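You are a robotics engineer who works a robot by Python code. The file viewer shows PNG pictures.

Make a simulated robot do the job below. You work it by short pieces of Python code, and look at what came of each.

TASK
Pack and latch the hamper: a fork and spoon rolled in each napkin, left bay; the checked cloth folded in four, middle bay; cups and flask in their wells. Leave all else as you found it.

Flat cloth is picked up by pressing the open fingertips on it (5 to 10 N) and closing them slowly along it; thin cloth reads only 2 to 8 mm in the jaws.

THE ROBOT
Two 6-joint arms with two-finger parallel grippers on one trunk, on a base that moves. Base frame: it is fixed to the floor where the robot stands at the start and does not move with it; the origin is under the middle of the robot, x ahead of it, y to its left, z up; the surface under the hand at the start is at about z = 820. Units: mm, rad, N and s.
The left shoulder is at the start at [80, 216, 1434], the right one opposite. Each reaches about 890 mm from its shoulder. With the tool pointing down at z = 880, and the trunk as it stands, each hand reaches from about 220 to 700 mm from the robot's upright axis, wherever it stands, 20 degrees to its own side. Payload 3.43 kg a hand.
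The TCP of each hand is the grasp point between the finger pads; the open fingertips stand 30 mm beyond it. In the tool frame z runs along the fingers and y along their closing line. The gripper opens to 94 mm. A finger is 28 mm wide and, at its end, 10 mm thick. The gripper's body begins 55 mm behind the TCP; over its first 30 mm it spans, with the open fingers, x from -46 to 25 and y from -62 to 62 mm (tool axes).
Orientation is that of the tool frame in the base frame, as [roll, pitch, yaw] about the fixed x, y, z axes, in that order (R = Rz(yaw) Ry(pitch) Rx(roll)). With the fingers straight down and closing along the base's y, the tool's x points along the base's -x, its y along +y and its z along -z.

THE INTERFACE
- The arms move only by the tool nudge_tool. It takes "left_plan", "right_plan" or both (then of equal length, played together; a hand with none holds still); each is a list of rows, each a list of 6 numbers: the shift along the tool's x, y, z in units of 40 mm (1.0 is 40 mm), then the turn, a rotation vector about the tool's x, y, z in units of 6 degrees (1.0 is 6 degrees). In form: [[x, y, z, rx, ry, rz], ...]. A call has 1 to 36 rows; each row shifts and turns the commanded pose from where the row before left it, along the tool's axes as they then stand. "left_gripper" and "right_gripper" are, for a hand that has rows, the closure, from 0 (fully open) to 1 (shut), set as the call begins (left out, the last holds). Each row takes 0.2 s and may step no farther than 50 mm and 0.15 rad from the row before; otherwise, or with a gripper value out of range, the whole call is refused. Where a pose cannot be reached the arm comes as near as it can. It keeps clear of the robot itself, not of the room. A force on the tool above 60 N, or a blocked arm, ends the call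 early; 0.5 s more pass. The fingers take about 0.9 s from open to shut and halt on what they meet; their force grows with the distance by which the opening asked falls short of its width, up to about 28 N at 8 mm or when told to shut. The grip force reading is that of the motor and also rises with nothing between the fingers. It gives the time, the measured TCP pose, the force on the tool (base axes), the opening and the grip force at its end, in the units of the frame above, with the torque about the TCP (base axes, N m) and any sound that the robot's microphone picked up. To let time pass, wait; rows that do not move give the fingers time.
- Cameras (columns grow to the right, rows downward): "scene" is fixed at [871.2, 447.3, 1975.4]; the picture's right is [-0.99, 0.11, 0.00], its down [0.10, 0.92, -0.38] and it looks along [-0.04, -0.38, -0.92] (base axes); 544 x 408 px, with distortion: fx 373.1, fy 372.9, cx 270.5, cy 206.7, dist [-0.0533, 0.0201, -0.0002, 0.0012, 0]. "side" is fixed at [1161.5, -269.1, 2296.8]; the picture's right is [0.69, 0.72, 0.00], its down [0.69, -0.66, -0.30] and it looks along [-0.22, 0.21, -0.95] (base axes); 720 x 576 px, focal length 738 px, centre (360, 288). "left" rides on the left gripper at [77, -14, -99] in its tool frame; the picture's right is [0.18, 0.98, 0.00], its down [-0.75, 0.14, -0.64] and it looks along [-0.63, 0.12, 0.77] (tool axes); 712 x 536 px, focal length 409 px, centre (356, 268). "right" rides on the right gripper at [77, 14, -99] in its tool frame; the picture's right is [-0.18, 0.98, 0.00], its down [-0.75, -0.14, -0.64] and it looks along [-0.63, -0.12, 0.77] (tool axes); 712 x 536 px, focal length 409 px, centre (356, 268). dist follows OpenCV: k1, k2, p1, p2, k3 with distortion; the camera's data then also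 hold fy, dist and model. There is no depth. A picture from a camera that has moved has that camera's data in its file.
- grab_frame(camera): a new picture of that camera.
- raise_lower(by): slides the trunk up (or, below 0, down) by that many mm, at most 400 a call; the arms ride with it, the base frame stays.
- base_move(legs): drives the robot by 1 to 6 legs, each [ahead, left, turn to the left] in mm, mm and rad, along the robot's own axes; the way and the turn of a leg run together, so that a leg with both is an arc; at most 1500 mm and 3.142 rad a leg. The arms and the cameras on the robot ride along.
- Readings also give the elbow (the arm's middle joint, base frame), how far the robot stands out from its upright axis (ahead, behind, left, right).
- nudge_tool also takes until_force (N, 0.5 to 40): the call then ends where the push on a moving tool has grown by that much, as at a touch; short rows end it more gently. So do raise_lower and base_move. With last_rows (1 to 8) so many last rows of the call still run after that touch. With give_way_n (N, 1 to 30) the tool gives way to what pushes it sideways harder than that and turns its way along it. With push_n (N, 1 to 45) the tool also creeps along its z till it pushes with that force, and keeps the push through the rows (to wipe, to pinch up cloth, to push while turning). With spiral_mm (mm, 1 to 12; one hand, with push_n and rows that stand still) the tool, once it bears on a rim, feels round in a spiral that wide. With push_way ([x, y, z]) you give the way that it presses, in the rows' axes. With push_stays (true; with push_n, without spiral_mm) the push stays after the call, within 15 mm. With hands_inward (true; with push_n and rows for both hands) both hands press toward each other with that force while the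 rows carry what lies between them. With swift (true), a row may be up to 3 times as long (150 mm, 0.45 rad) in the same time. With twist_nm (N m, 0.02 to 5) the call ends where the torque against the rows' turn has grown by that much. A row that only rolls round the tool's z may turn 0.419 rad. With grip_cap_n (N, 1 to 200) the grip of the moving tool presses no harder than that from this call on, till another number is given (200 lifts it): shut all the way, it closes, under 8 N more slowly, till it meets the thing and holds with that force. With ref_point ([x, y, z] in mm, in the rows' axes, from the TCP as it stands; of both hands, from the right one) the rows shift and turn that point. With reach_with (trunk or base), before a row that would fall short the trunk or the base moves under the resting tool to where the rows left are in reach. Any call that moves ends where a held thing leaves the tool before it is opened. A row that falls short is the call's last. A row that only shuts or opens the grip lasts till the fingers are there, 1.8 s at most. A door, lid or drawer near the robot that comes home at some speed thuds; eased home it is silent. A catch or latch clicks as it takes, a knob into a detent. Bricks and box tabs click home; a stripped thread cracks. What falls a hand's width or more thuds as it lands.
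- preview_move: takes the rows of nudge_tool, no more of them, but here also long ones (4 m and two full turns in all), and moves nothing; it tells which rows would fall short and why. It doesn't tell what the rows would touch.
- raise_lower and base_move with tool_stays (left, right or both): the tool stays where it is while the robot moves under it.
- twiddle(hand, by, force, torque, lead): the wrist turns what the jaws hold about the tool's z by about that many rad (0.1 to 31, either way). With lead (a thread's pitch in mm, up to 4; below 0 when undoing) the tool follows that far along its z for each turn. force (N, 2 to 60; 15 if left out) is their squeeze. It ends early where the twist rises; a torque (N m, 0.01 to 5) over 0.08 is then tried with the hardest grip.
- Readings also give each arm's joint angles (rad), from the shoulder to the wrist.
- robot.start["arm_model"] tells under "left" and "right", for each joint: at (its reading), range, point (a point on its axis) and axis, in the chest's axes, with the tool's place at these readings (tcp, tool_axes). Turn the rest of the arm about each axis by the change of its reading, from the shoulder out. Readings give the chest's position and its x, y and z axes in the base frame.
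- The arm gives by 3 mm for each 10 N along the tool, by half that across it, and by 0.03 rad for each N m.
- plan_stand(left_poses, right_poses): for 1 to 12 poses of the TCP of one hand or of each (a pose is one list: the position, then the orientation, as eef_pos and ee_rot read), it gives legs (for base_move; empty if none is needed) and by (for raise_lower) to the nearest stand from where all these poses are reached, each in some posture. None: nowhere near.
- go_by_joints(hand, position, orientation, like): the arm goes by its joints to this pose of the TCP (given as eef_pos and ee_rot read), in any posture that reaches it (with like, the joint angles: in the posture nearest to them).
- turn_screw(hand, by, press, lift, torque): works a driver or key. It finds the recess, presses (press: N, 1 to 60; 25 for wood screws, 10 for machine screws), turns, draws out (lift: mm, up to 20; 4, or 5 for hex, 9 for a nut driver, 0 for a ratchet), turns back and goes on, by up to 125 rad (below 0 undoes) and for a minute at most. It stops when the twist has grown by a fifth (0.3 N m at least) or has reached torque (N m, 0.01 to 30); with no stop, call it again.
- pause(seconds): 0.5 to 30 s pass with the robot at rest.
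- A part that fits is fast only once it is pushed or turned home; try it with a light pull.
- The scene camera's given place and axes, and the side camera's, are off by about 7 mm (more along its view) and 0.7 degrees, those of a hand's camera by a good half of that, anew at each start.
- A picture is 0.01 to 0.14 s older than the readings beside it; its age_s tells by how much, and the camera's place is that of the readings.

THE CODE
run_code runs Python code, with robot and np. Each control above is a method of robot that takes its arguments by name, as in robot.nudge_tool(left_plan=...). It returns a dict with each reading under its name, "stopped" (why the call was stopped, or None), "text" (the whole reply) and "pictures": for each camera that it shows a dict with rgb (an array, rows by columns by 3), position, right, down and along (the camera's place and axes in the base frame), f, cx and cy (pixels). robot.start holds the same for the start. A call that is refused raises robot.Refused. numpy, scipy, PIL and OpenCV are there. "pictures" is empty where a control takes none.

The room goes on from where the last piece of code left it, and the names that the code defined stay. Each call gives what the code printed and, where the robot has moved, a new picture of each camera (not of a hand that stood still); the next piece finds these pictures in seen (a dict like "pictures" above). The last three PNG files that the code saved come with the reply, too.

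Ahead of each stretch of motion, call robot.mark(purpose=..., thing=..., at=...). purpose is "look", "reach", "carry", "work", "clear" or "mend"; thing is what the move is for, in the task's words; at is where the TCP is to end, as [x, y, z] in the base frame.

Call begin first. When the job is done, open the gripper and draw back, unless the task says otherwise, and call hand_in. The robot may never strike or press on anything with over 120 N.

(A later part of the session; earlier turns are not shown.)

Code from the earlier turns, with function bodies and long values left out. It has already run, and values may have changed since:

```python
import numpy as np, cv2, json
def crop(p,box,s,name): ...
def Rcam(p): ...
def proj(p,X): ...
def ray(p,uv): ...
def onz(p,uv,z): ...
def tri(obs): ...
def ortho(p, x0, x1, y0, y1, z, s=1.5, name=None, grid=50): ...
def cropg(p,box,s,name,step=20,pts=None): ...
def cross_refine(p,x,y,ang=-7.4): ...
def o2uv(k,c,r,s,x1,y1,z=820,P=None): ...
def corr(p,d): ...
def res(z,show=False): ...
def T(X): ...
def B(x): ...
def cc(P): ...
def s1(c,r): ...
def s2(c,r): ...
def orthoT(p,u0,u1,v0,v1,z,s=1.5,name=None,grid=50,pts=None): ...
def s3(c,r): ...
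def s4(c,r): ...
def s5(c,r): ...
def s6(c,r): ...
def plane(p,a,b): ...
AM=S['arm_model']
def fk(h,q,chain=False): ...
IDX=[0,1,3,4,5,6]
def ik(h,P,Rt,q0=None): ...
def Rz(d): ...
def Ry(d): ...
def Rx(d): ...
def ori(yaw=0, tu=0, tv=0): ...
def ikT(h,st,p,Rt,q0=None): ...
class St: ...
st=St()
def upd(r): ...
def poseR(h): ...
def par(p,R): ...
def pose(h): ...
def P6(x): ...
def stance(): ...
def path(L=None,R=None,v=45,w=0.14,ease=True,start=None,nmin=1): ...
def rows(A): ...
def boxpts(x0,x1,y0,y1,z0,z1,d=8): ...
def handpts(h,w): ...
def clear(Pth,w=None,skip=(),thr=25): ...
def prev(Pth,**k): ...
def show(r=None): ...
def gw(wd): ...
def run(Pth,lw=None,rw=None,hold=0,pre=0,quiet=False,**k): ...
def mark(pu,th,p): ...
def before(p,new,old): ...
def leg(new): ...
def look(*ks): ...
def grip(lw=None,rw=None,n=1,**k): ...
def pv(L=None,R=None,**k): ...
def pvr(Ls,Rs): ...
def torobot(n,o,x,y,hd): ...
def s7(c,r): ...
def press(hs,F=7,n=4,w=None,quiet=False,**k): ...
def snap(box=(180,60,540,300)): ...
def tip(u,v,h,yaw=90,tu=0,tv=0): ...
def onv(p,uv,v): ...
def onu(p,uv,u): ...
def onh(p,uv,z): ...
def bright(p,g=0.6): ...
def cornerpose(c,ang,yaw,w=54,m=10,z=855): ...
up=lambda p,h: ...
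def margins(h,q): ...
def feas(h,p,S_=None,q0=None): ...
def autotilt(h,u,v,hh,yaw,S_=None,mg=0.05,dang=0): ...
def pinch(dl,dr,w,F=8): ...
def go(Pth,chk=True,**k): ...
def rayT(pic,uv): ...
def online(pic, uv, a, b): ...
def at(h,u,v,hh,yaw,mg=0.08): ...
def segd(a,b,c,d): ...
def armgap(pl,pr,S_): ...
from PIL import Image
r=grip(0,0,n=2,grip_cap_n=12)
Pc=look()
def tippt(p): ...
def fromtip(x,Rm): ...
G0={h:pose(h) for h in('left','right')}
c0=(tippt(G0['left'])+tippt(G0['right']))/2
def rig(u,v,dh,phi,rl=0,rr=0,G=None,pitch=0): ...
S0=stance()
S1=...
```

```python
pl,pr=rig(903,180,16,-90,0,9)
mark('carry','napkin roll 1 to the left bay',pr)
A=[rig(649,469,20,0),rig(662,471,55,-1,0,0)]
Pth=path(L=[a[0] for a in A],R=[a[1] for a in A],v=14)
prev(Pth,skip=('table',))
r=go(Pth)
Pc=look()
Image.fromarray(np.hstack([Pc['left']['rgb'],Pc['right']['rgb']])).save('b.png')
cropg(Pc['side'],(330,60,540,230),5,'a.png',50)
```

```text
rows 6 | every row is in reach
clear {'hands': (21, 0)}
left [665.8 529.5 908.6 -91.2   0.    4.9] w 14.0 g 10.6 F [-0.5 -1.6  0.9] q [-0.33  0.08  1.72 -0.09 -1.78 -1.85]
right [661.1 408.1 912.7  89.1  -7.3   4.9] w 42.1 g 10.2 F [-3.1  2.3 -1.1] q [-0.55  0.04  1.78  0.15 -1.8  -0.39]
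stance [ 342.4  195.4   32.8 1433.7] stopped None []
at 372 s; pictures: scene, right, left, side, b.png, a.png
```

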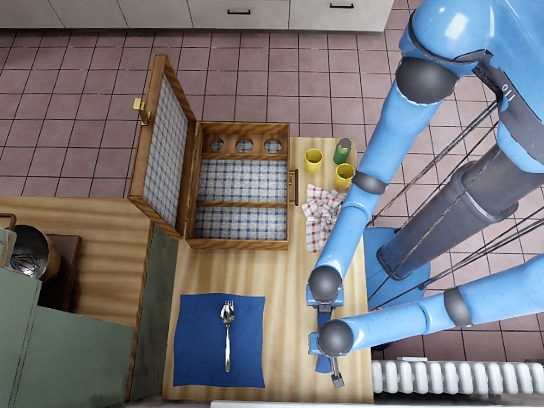

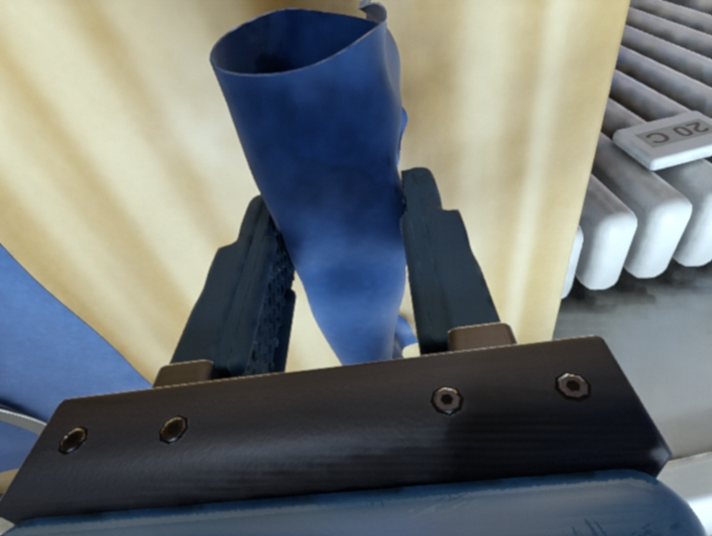

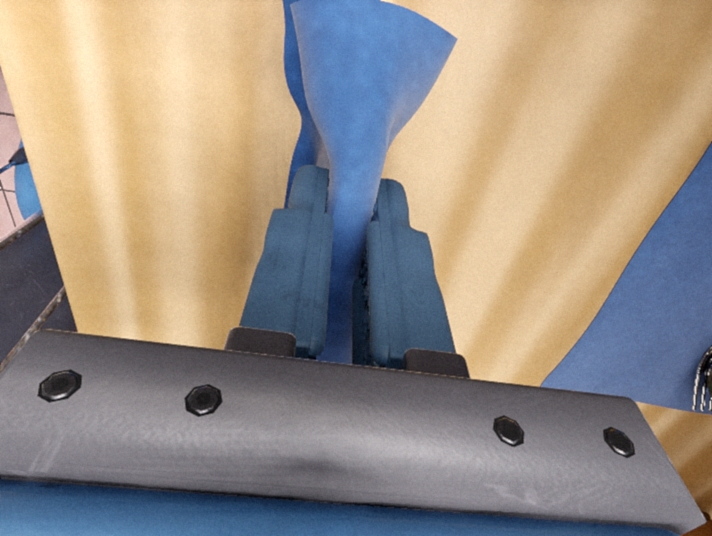

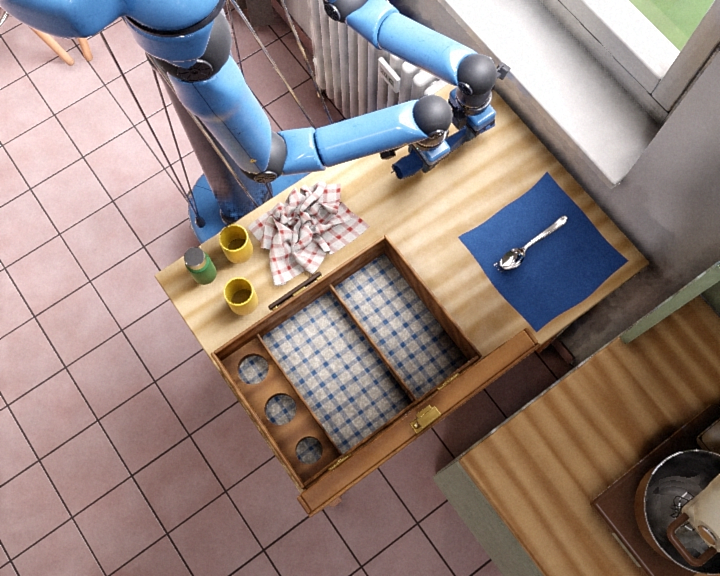

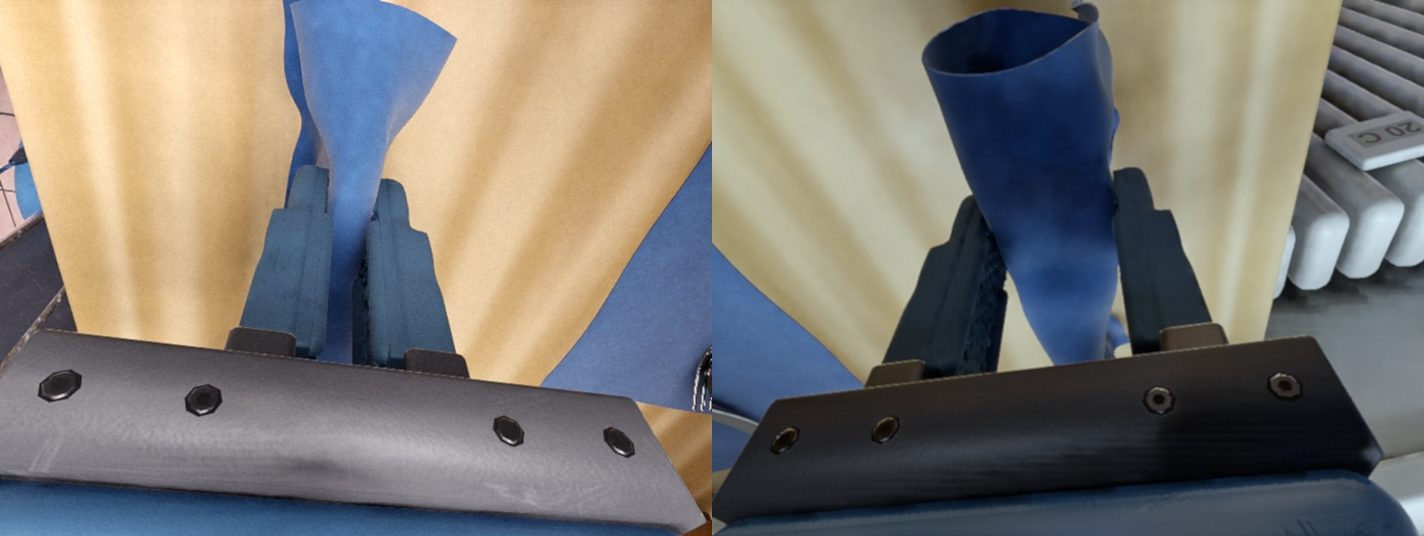

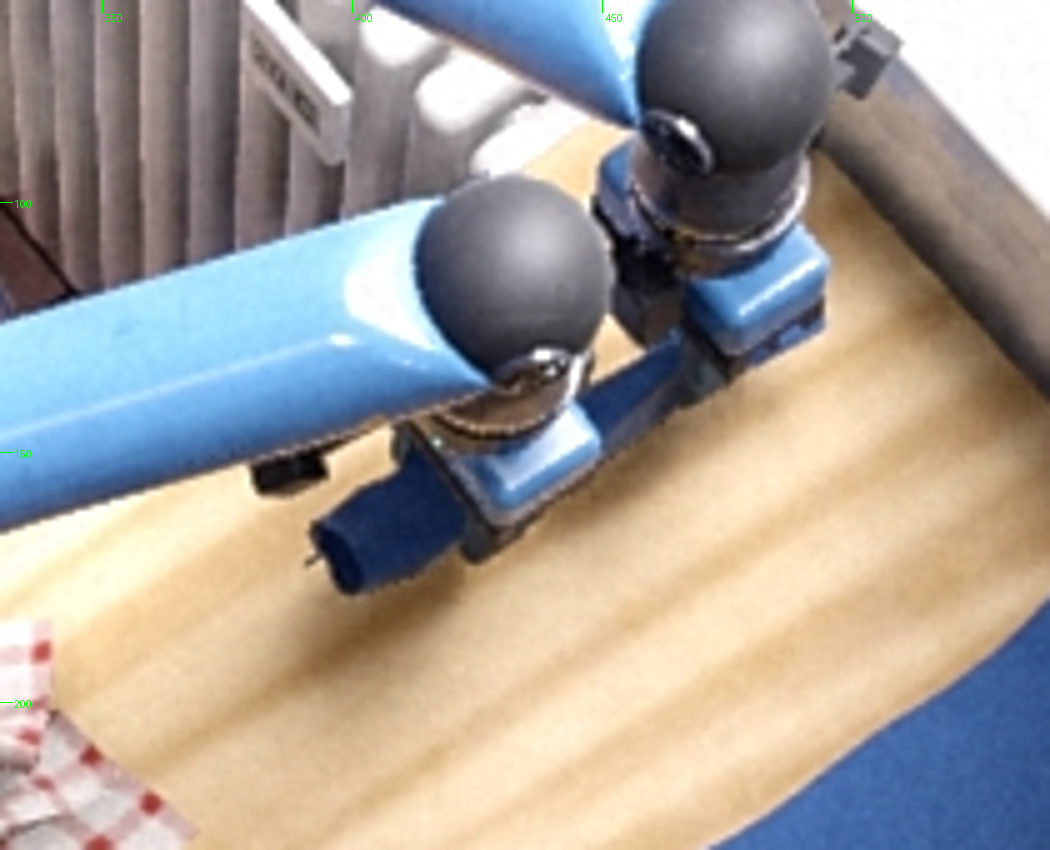

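```python
S0=stance(); S1=(S0[0],S0[1],-5,S0[3])
A=[rig(705,478,105,-8,0,0),rig(760,485,145,-20,0,1)]
for a in A: print(armgap(*a,S0))
Pth=path(L=[a[0] for a in A],R=[a[1] for a in A],v=24,w=.07)
prev(Pth)
print(leg(S1[:3]), [np.round(before(p,S0,S1)) for p in A[-1]])
print(st.r['text'][:1500])
```

```text
(120, np.float64(0.0), np.float64(0.0), np.float64(0.12), np.float64(0.09), np.float64(-0.48), np.float64(-1.97))
(114, np.float64(0.0), np.float64(0.0), np.float64(0.11), np.float64(0.01), np.float64(-0.4), np.float64(-2.16))
rows 8 | every row is in reach
clear {'hands': (20, 0)}
[0.0, 0.0, -0.6588828817233757] [array([ 901.,  197., 1000., -148.,    4.,    3.]), array([ 797.,  134., 1003.,   32.,   -0.,   10.])]
t: 371.5
left_eef_pos: [728.2, 439.7, 908.6]
left_ee_rot: [-3.14, -0.086, 1.422]
left_wrist_force: [-0.7, -1.5, 0.9]
left_torque: [0.01, 0.06, -0.06]
left_width: 14.0
left_grip_force: 10.6
left_joint angles: [-0.332, 0.082, 0.0, 1.721, -0.086, -1.784, -1.85]
left_elbow: [410.0, 386.0, 1076.0]
right_eef_pos: [708.0, 319.9, 912.7]
right_ee_rot: [3.012, 0.082, -1.726]
right_wrist_force: [-2.8, 2.7, -1.1]
right_torque: [-0.12, -0.33, -0.31]
right_width: 42.1
right_grip_force: 10.2
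right_joint angles: [-0.55, 0.044, 0.0, 1.775, 0.154, -1.796, -0.391]
right_elbow: [558.0, 34.0, 1073.0]
left joints allow a turn about the tool's z of: [1.047, -4.712]
right joints allow a turn about the tool's z of: [2.443, -2.618]
trunk travel left (down, up): [-765.0, 75.0]
robot x, y, heading: [368.2, 151.1, 0.443]
stands out: [500.0, 370.0, 380.0, 340.0]
chest position: [364.6, 149.9, 1433.7]
chest axes: [[0.903, 0.4297, -0.0002], [-0.4297, 0.903, 0.0], [0.0002, 0.0001, 1.0]]
at 372 s; pictures: scene, side
```

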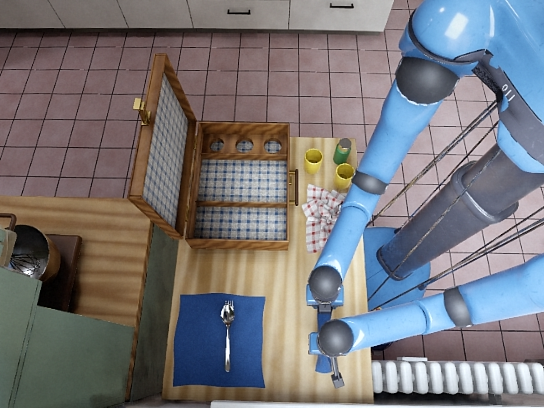

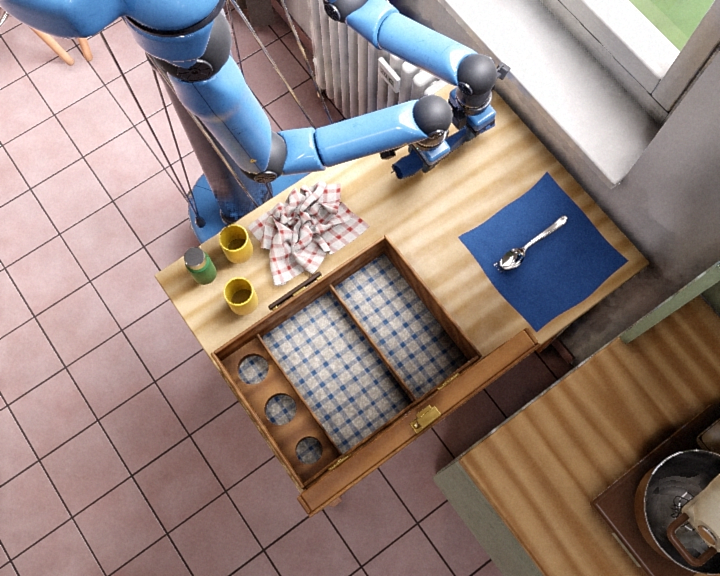

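```python
r=go(Pth)
if r and not r['stopped'] and r['right_width']>38:
    r=upd(robot.base_move(legs=[leg(S1[:3])])); show()
Pc=look()
Image.fromarray(np.hstack([Pc['left']['rgb'],Pc['right']['rgb']])).save('b.png')
```

```text
left [ 778.5  538.4  998.7 -109.7    1.9    4.8] w 2.2 g 3.8 F [-0.4  0.9 -0.8] q [-0.36  0.42  1.54 -0.08 -1.9  -2.15]
right [ 736.1  423.9 1001.6   70.5   -5.7    7.8] w 27.4 g 0.2 F [-1.2  1.7  0.4] q [-0.4   0.21  1.85  0.18 -2.   -0.17]
stance [ 341.9  195.5   32.9 1433.8] stopped stopped in row 8 (right hand): the held thing left the tool; the commanded pose is now the measured one []
at 376 s; pictures: scene, right, left, side, b.png
```

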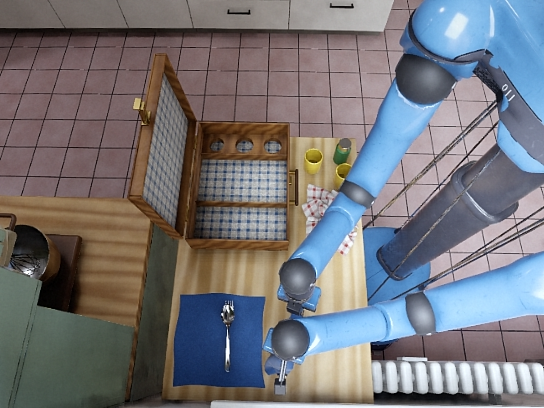

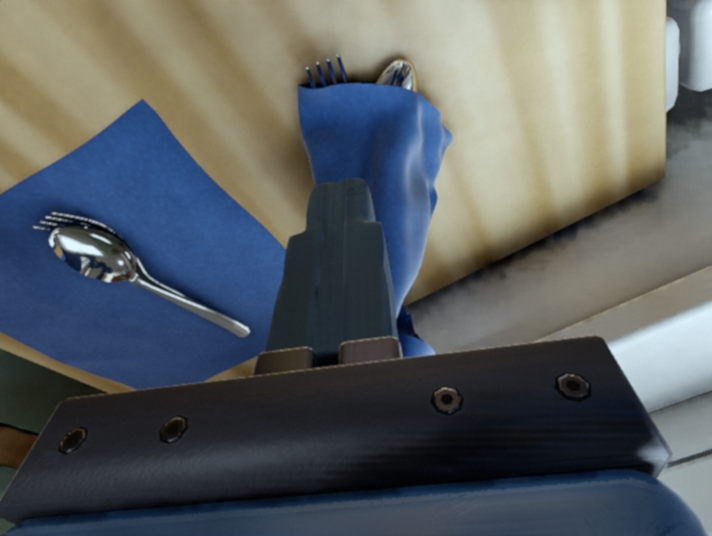

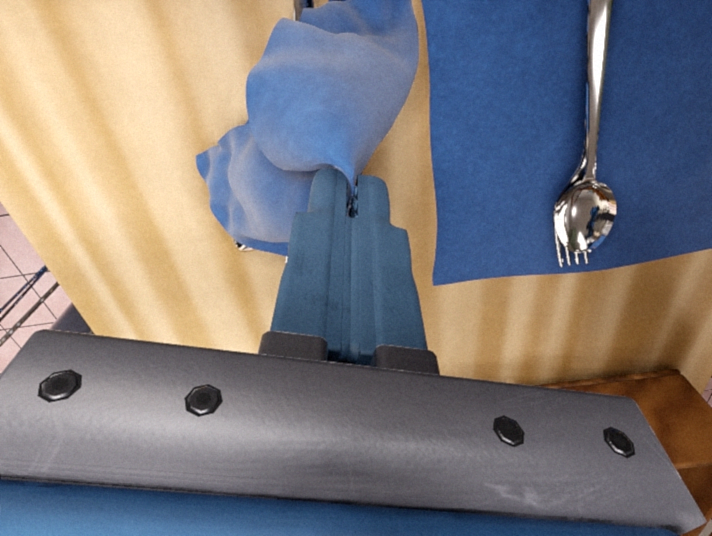

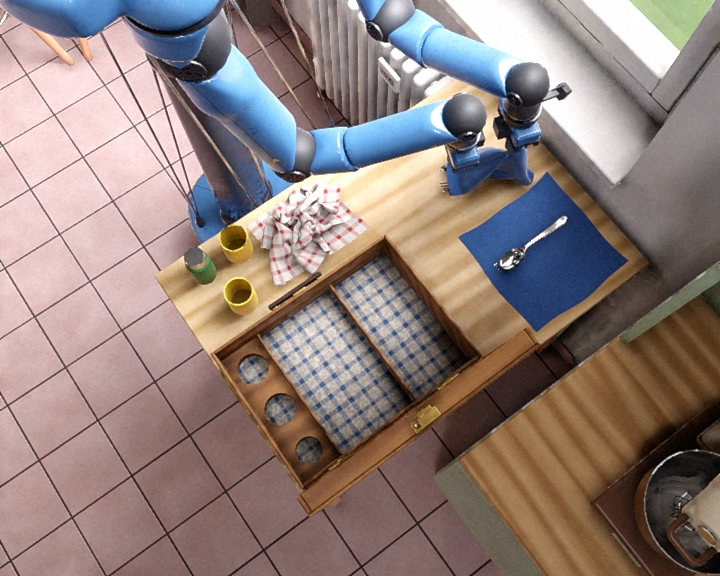

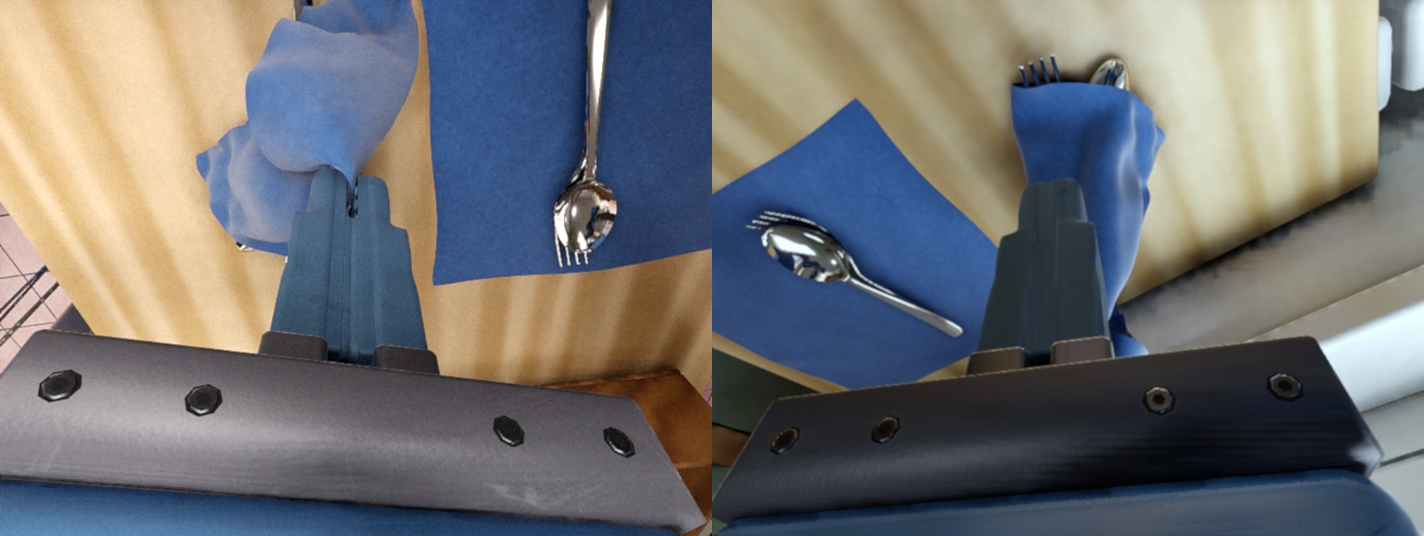

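```python
Pc=look()
cropg(Pc['side'],(420,110,560,220),8,'a.png',20)
im=Image.fromarray(bright(Pc['right']['rgb'])) if False else None
cropg(Pc['right'],(260,30,500,370),3.2,'b.png',50)
cropg(Pc['left'],(160,0,460,280),3.6,'c.png',50)
```

```text
at 376 s; pictures: a.png, b.png, c.png
```

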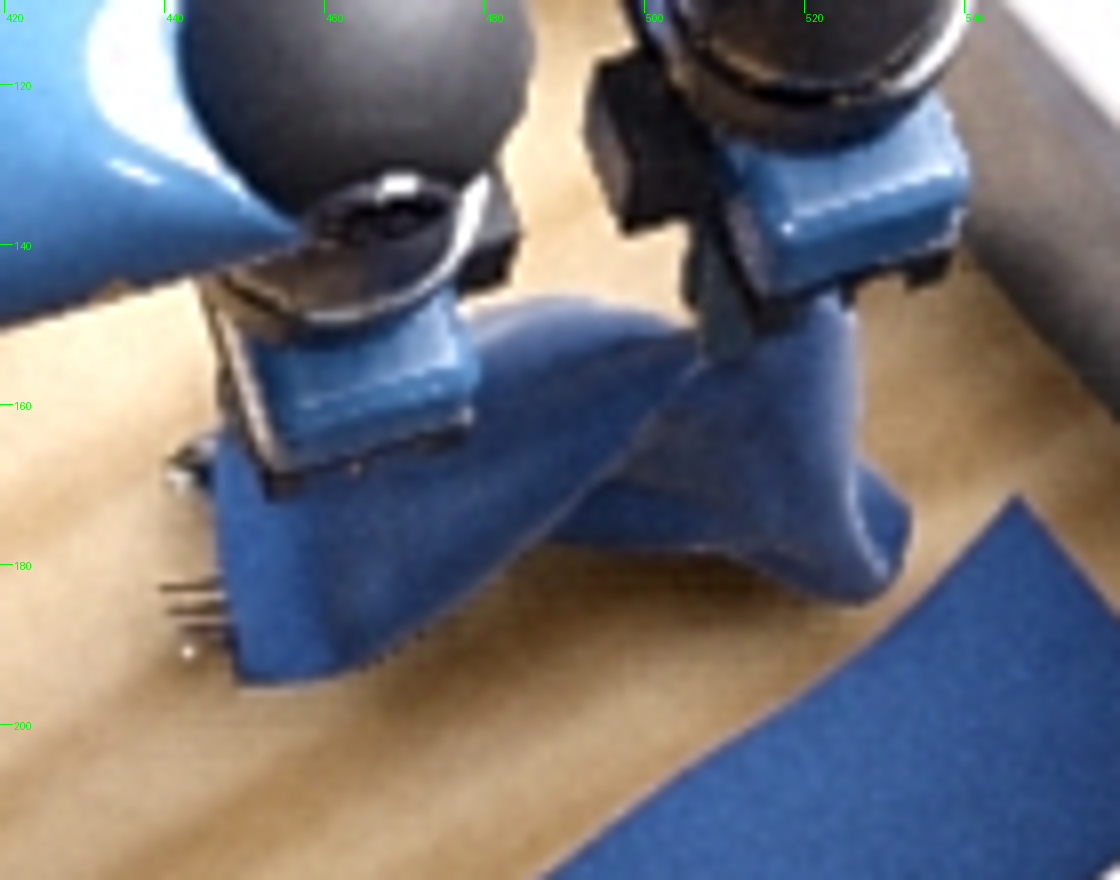

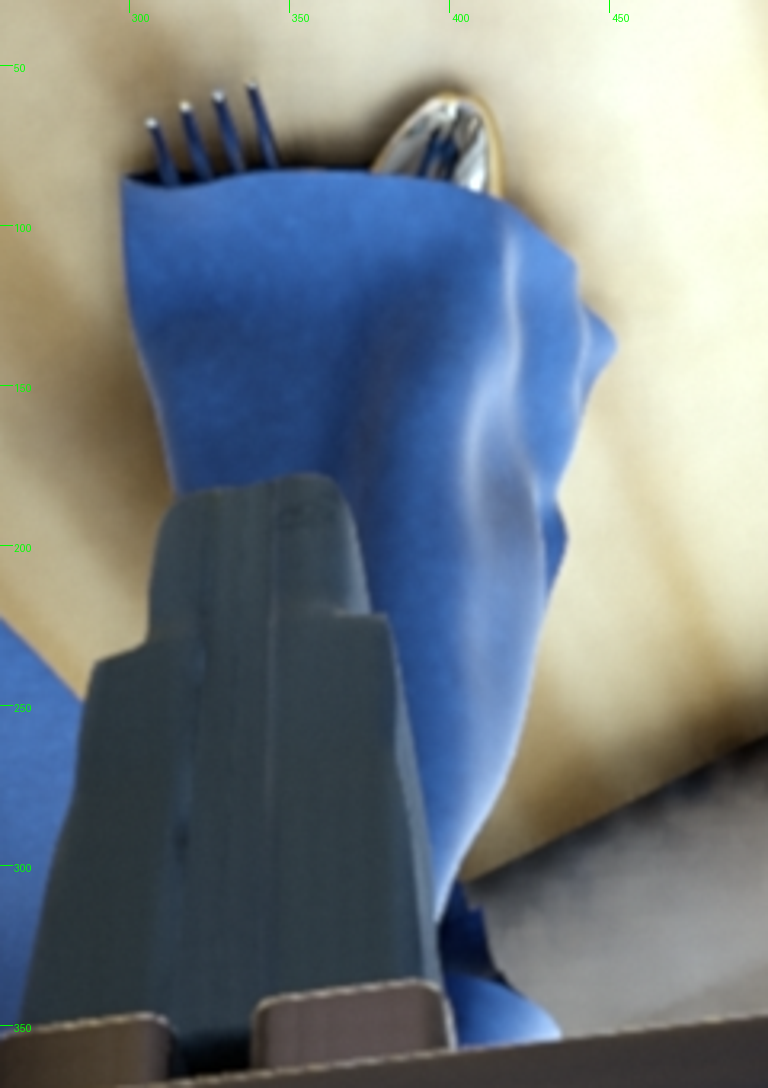

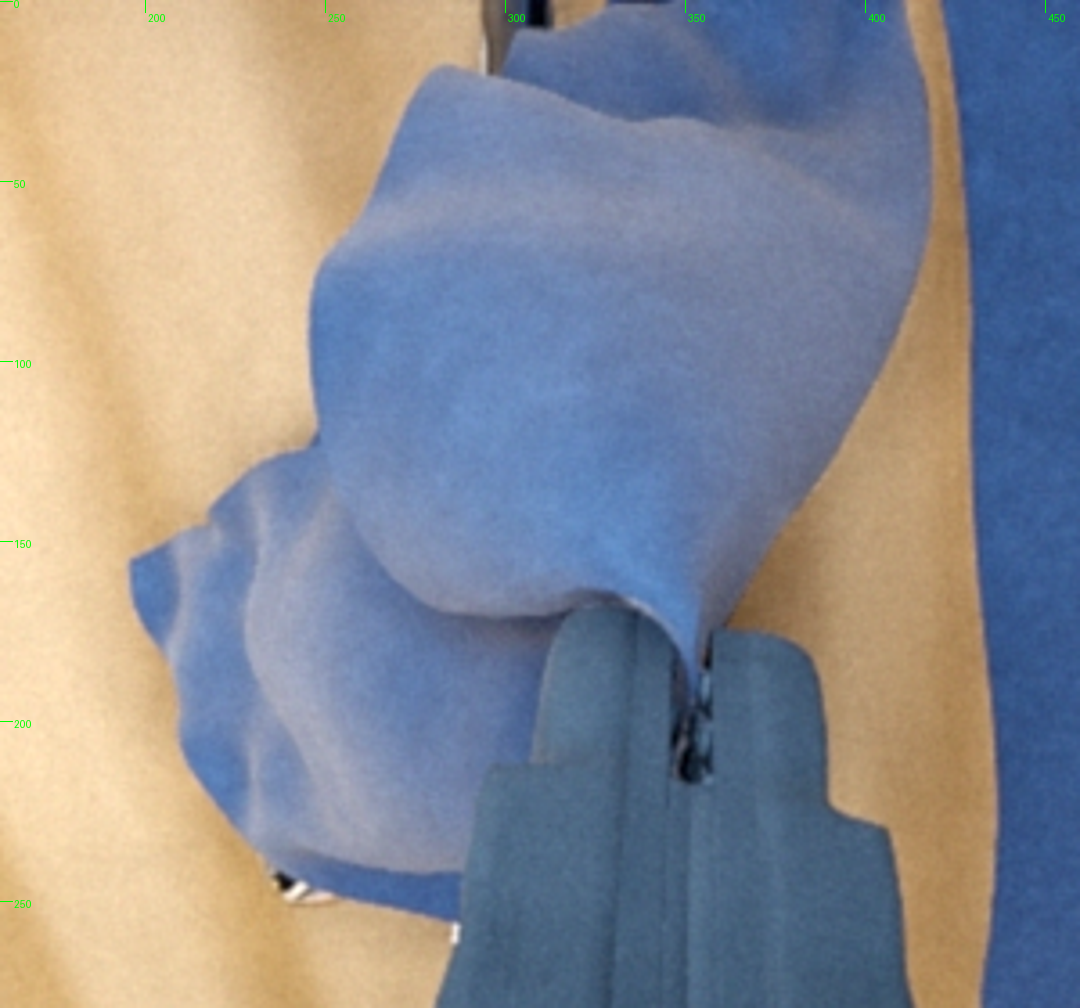

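```python
def tt(*o):
    X,e=tri(list(o)); return np.round(T(X),1),np.round(e,1)
R_,L_,S_s=Pc['right'],Pc['left'],Pc['side']
print('tine far',tt((R_,(307,67)),(S_s,(442.5,190.5))))
print('tine near',tt((R_,(338,55)),(S_s,(439.3,182.5))))
print('spoon tip',tt((R_,(402,58)),(S_s,(440,168)),(L_,(241,250))))
print('fold corner',tt((R_,(297,84)),(S_s,(448.5,194.5))))
print('tail corner',tt((R_,(452,135)),(L_,(195,156))))
for uv in[(296,0),(296,15),(308,0)]: print('handle',np.round(onh(L_,uv,825)))
print('far end',np.round(onh(S_s,(533,174),822)),np.round(onh(S_s,(527,184.5),840)),np.round(onh(S_s,(490,177),826)))
orthoT(Pc['left'],640,900,350,680,824,3,'a.png',20)
orthoT(Pc['right'],640,900,350,680,824,3,'b.png',20)
cropg(Pc['scene'],(240,270,340,408),7,'c.png',20)
```

```text
tine far (array([731.8, 413.3, 848.4]), array([0.5, 0.5]))
tine near (array([713.7, 417.4, 851.5]), array([0.3, 0.3]))
spoon tip (array([680.3, 448.8, 827.8]), array([1.8, 1.1, 0.7]))
fold corner (array([743.6, 421.4, 837.9]), array([0.1, 0.1]))
tail corner (array([669.9, 523.3, 817. ]), array([1.9, 1.9]))
handle [761. 603. 825.]
handle [759. 596. 825.]
handle [767. 602. 825.]
far end [810. 608. 822.] [826. 573. 840.] [761. 525. 826.]
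at 376 s; pictures: a.png, b.png, c.png
```

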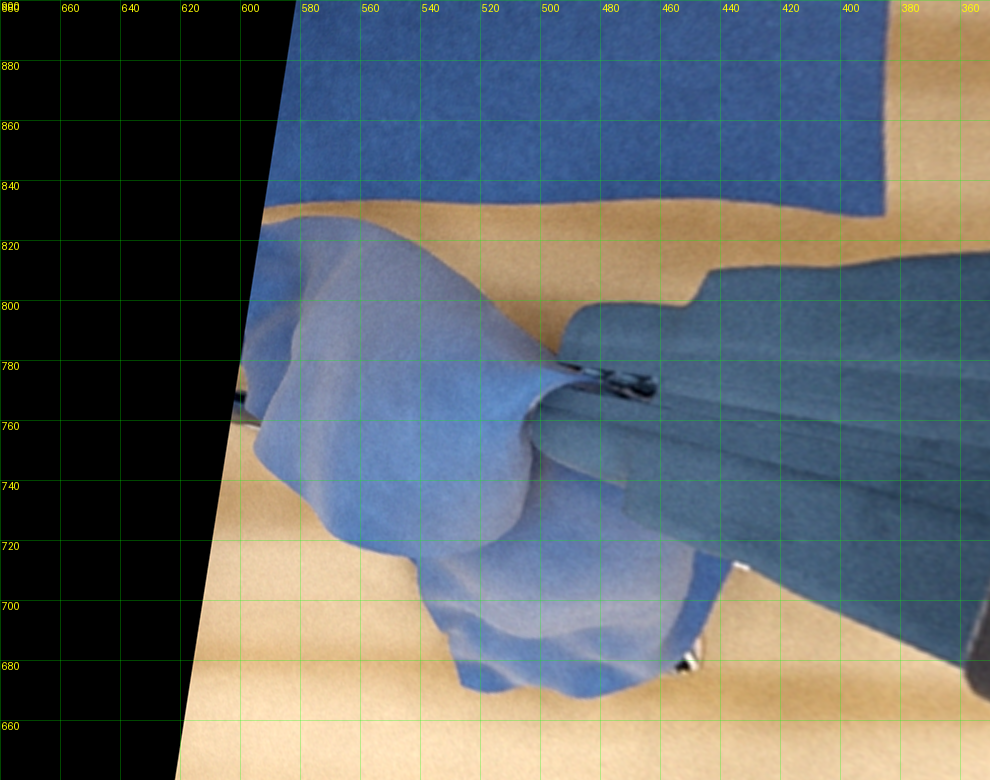

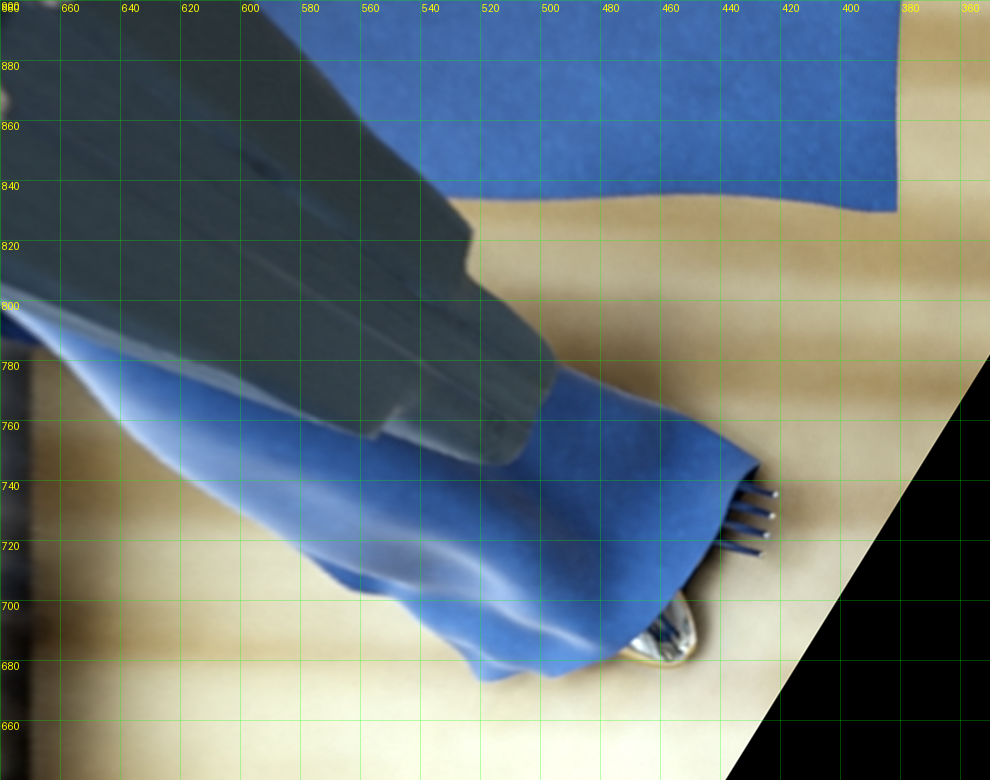

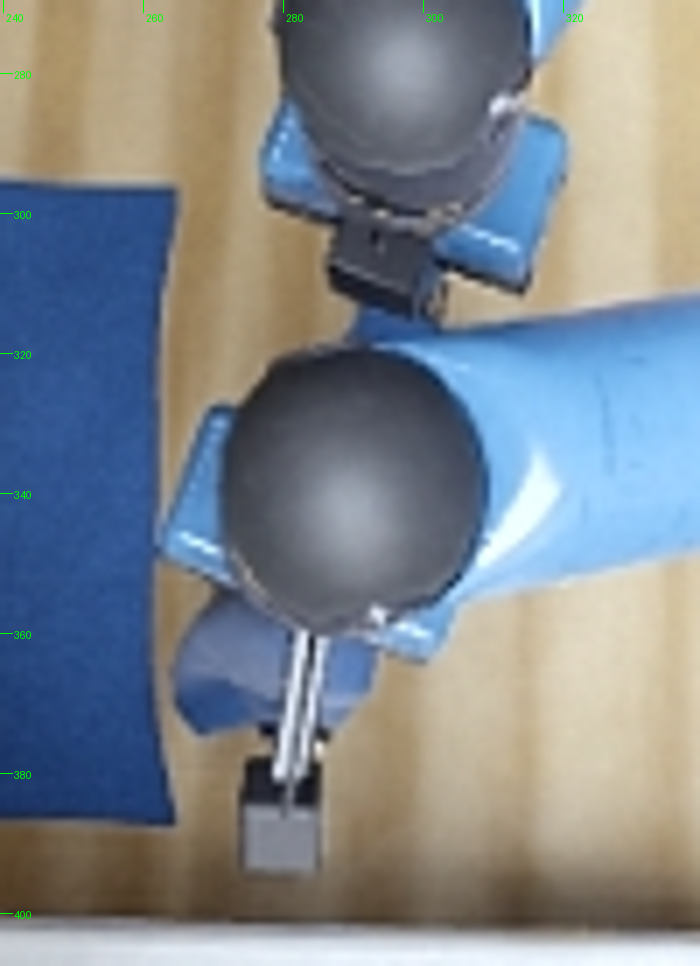

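```python
S0=stance()
for a in [(790,535,200),(795,525,250),(795,520,295)]:
    p=at('left',*a,-110); print(np.round(p), armgap(p,pose('right'),S0))
pR=at('right',700,380,140,75,mg=.05); print(np.round(pR))
W=[at('left',*a,-110) for a in [(790,535,200),(795,520,295)]]
Pth=path(L=W,v=16,w=.07)
prev(Pth)
print([armgap(p,pose('right'),S0)[0] for p in Pth['left']])
```

```text
[ 784.  534. 1050. -110.   12.    3.] (130, np.float64(0.0), np.float64(0.0), np.float64(0.09), np.float64(0.01), np.float64(-0.4), np.float64(-2.14))
[ 784.  523. 1099. -110.   22.    4.] (118, np.float64(0.0), np.float64(0.0), np.float64(0.1), np.float64(0.01), np.float64(-0.4), np.float64(-2.11))
[ 780.  517. 1142. -110.   29.    6.] (114, np.float64(0.0), np.float64(0.0), np.float64(0.11), np.float64(0.01), np.float64(-0.4), np.float64(-2.09))
[698. 376. 991.  75.   4.   7.]
rows 11 | every row is in reach
clear {'hands': (8, 11)}
[115, 118, 123, 127, 130, 129, 127, 125, 122, 119, 115, 114]
at 376 s; pictures: scene, side
```

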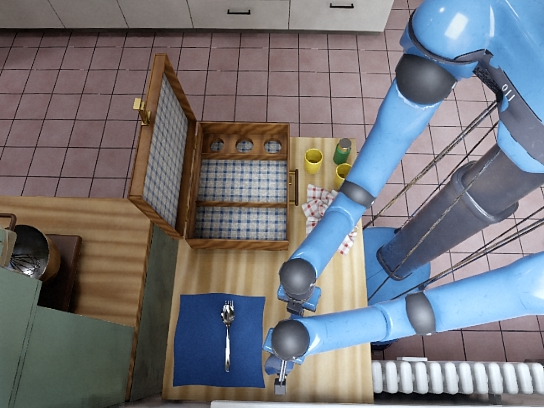

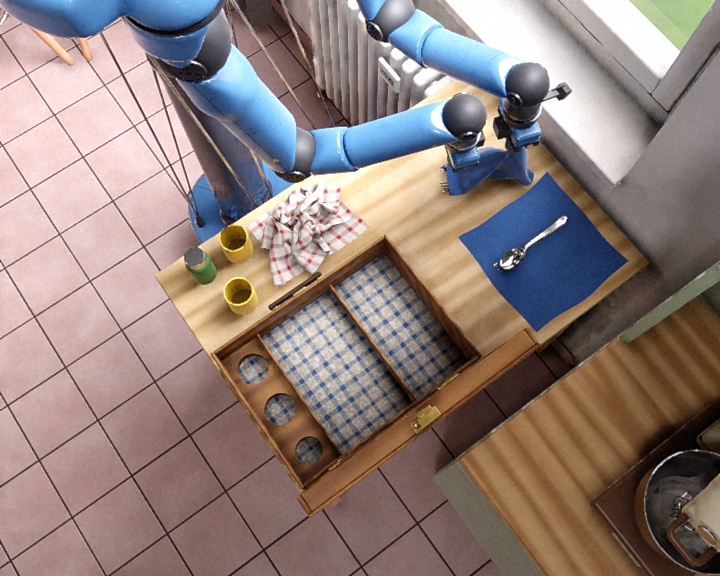

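```python
pL=at('left',788,530,222,-110); pR=at('right',715,365,135,75,mg=.06)
mark('mend','napkin 1 off the dropped cutlery',pL)
Pth=path(L=[pL],R=[pR],v=14,w=.07)
prev(Pth)
r=go(Pth,rw=36,lw=0,grip_cap_n=200)
Pc=look()
cropg(Pc['side'],(400,90,570,230),6,'a.png',20)
```

```text
rows 7 | every row is in reach
clear {'hands': (22, 0)}
left [ 779.6  527.4 1071.7 -110.1   17.5    3.9] w 1.8 g 27.7 F [-0.5  1.3 -1.6] q [-0.36  0.35  1.86 -0.   -1.9  -2.13]
right [713.1 361.1 985.6  74.9   4.2   6.8] w 36.0 g 0.1 F [-0.8  0.4  1.7] q [-0.45 -0.02  2.08  0.   -1.92 -0.29]
stance [ 342.4  195.2   32.8 1433.7] stopped None []
at 379 s; pictures: scene, right, left, side, a.png
```

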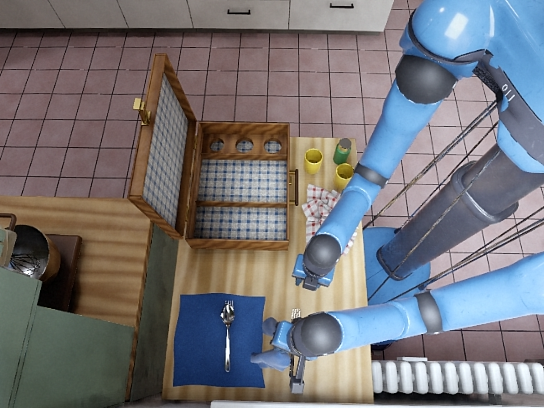

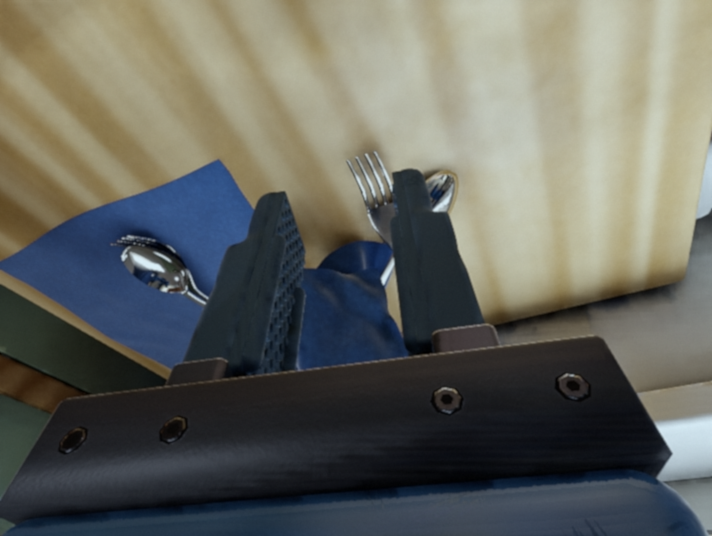

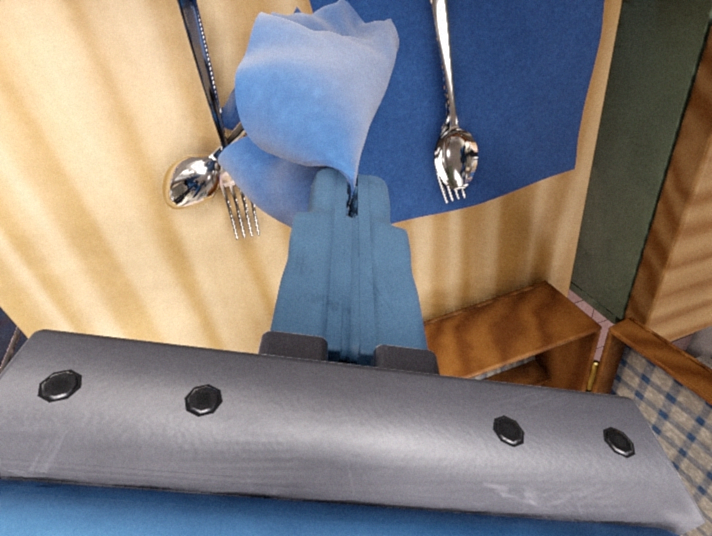

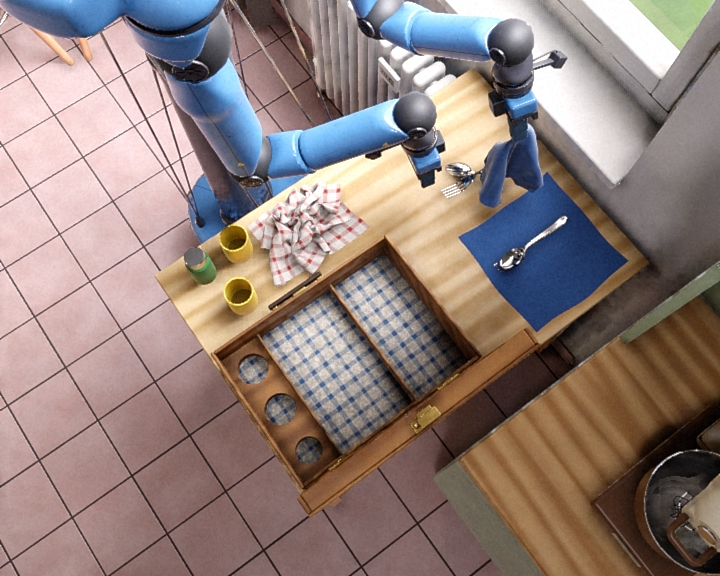

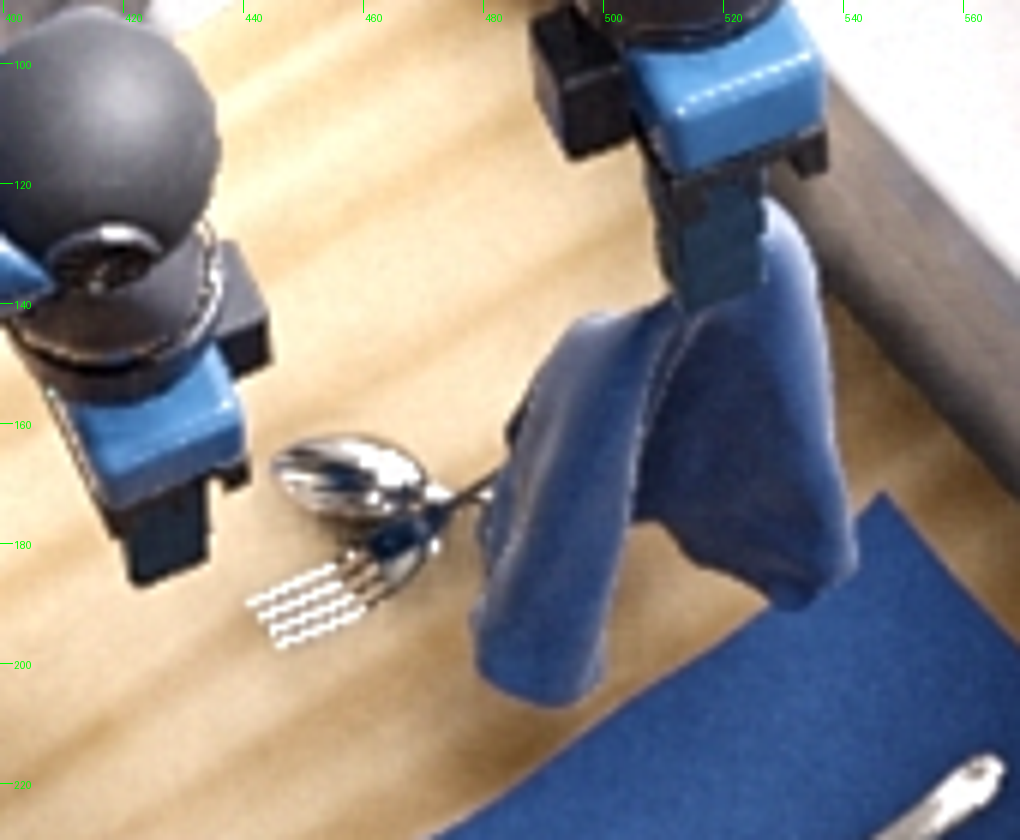

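```python
S0=stance()
for a in [(850,585,290),(870,575,290),(840,600,290)]:
    p=at('left',*a,-110); print(np.round(p), armgap(p,tip(712,500,0,90),S0),armgap(p,tip(712,500,80,90),S0), armgap(p,tip(740,520,0,55),S0))
print(tt((Pc['left'],(247,236)),(Pc['side'],(442.5,193.5))), tt((Pc['left'],(170,205)),(Pc['side'],(444.5,167))))
orthoT(Pc['left'],640,900,350,680,828,3,'a.png',20)
W=[at('left',805,545,275,-110),at('left',860,580,292,-110)]
Pth=path(L=W,v=22,w=.09); prev(Pth)
```

```text
[ 840.  582. 1139. -110.   19.    6.] (165, np.float64(0.0), np.float64(0.0), np.float64(0.08), np.float64(0.49), np.float64(-0.6), np.float64(-2.19)) (109, np.float64(0.0), np.float64(0.0), np.float64(0.08), np.float64(0.23), np.float64(-0.6), np.float64(-2.19)) (171, np.float64(0.0), np.float64(0.0), np.float64(0.08), np.float64(0.55), np.float64(-0.57), np.float64(-2.19))
[ 861.  573. 1140. -110.   17.    5.] (164, np.float64(0.0), np.float64(0.0), np.float64(0.09), np.float64(0.49), np.float64(-0.6), np.float64(-2.17)) (101, np.float64(0.0), np.float64(0.0), np.float64(0.09), np.float64(0.23), np.float64(-0.6), np.float64(-2.17)) (168, np.float64(0.0), np.float64(0.0), np.float64(0.09), np.float64(0.55), np.float64(-0.57), np.float64(-2.17))
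[ 829.  596. 1139. -110.   21.    7.] (169, np.float64(0.0), np.float64(0.0), np.float64(0.1), np.float64(0.49), np.float64(-0.6), np.float64(-2.22)) (116, np.float64(0.0), np.float64(0.0), np.float64(0.1), np.float64(0.23), np.float64(-0.6), np.float64(-2.22)) (169, np.float64(0.0), np.float64(0.0), np.float64(0.1), np.float64(0.55), np.float64(-0.57), np.float64(-2.22))
(array([730.9, 417. , 825.2]), array([0.8, 0.8])) (array([679.8, 462.5, 818.5]), array([0.1, 0.1]))
rows 7 | every row is in reach
clear {}
at 379 s; pictures: scene, side, a.png
```

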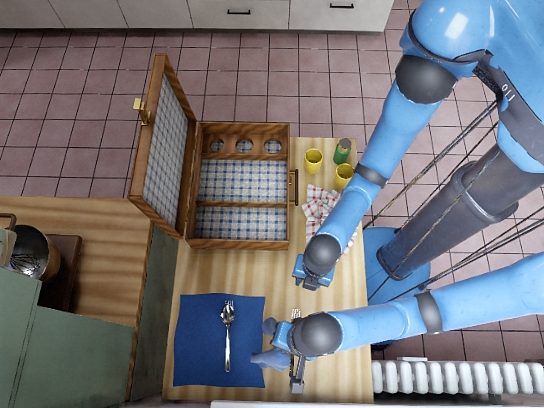

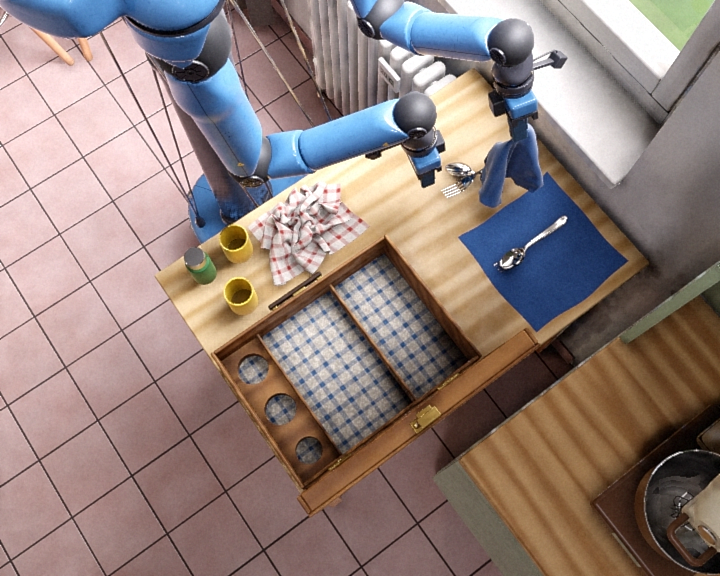

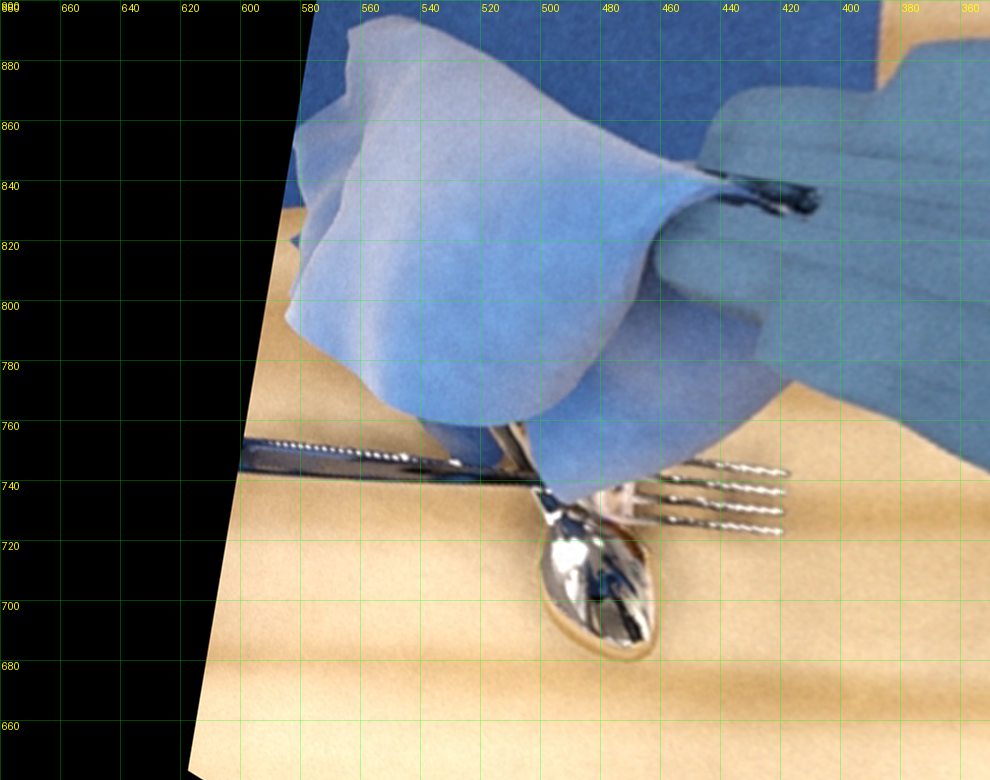

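```python
W=[at('left',810,555,260,-110),at('left',840,598,294,-110)]
mark('mend','napkin 1 off the dropped cutlery',W[-1])
Pth=path(L=W,v=16,w=.09)
r=go(Pth)
Pc=look()
cropg(Pc['side'],(410,90,590,240),6,'a.png',20)
orthoT(Pc['left'],640,900,350,680,828,3,'b.png',20)
```

```text
left [ 829.5  594.7 1142.4 -109.9   21.1    7. ] w 1.8 g 28.1 F [-1.7 -0.8 -0.6] q [-0.26  0.57  1.74 -0.01 -1.92 -2.21]
right [713.3 361.6 985.8  74.9   4.2   6.8] w 36.0 g 0.1 F [-0.7  0.3  1.8] q [-0.45 -0.02  2.08  0.   -1.93 -0.29]
stance [ 342.5  195.4   32.8 1433.7] stopped None []
at 383 s; pictures: scene, left, side, a.png, b.png
```

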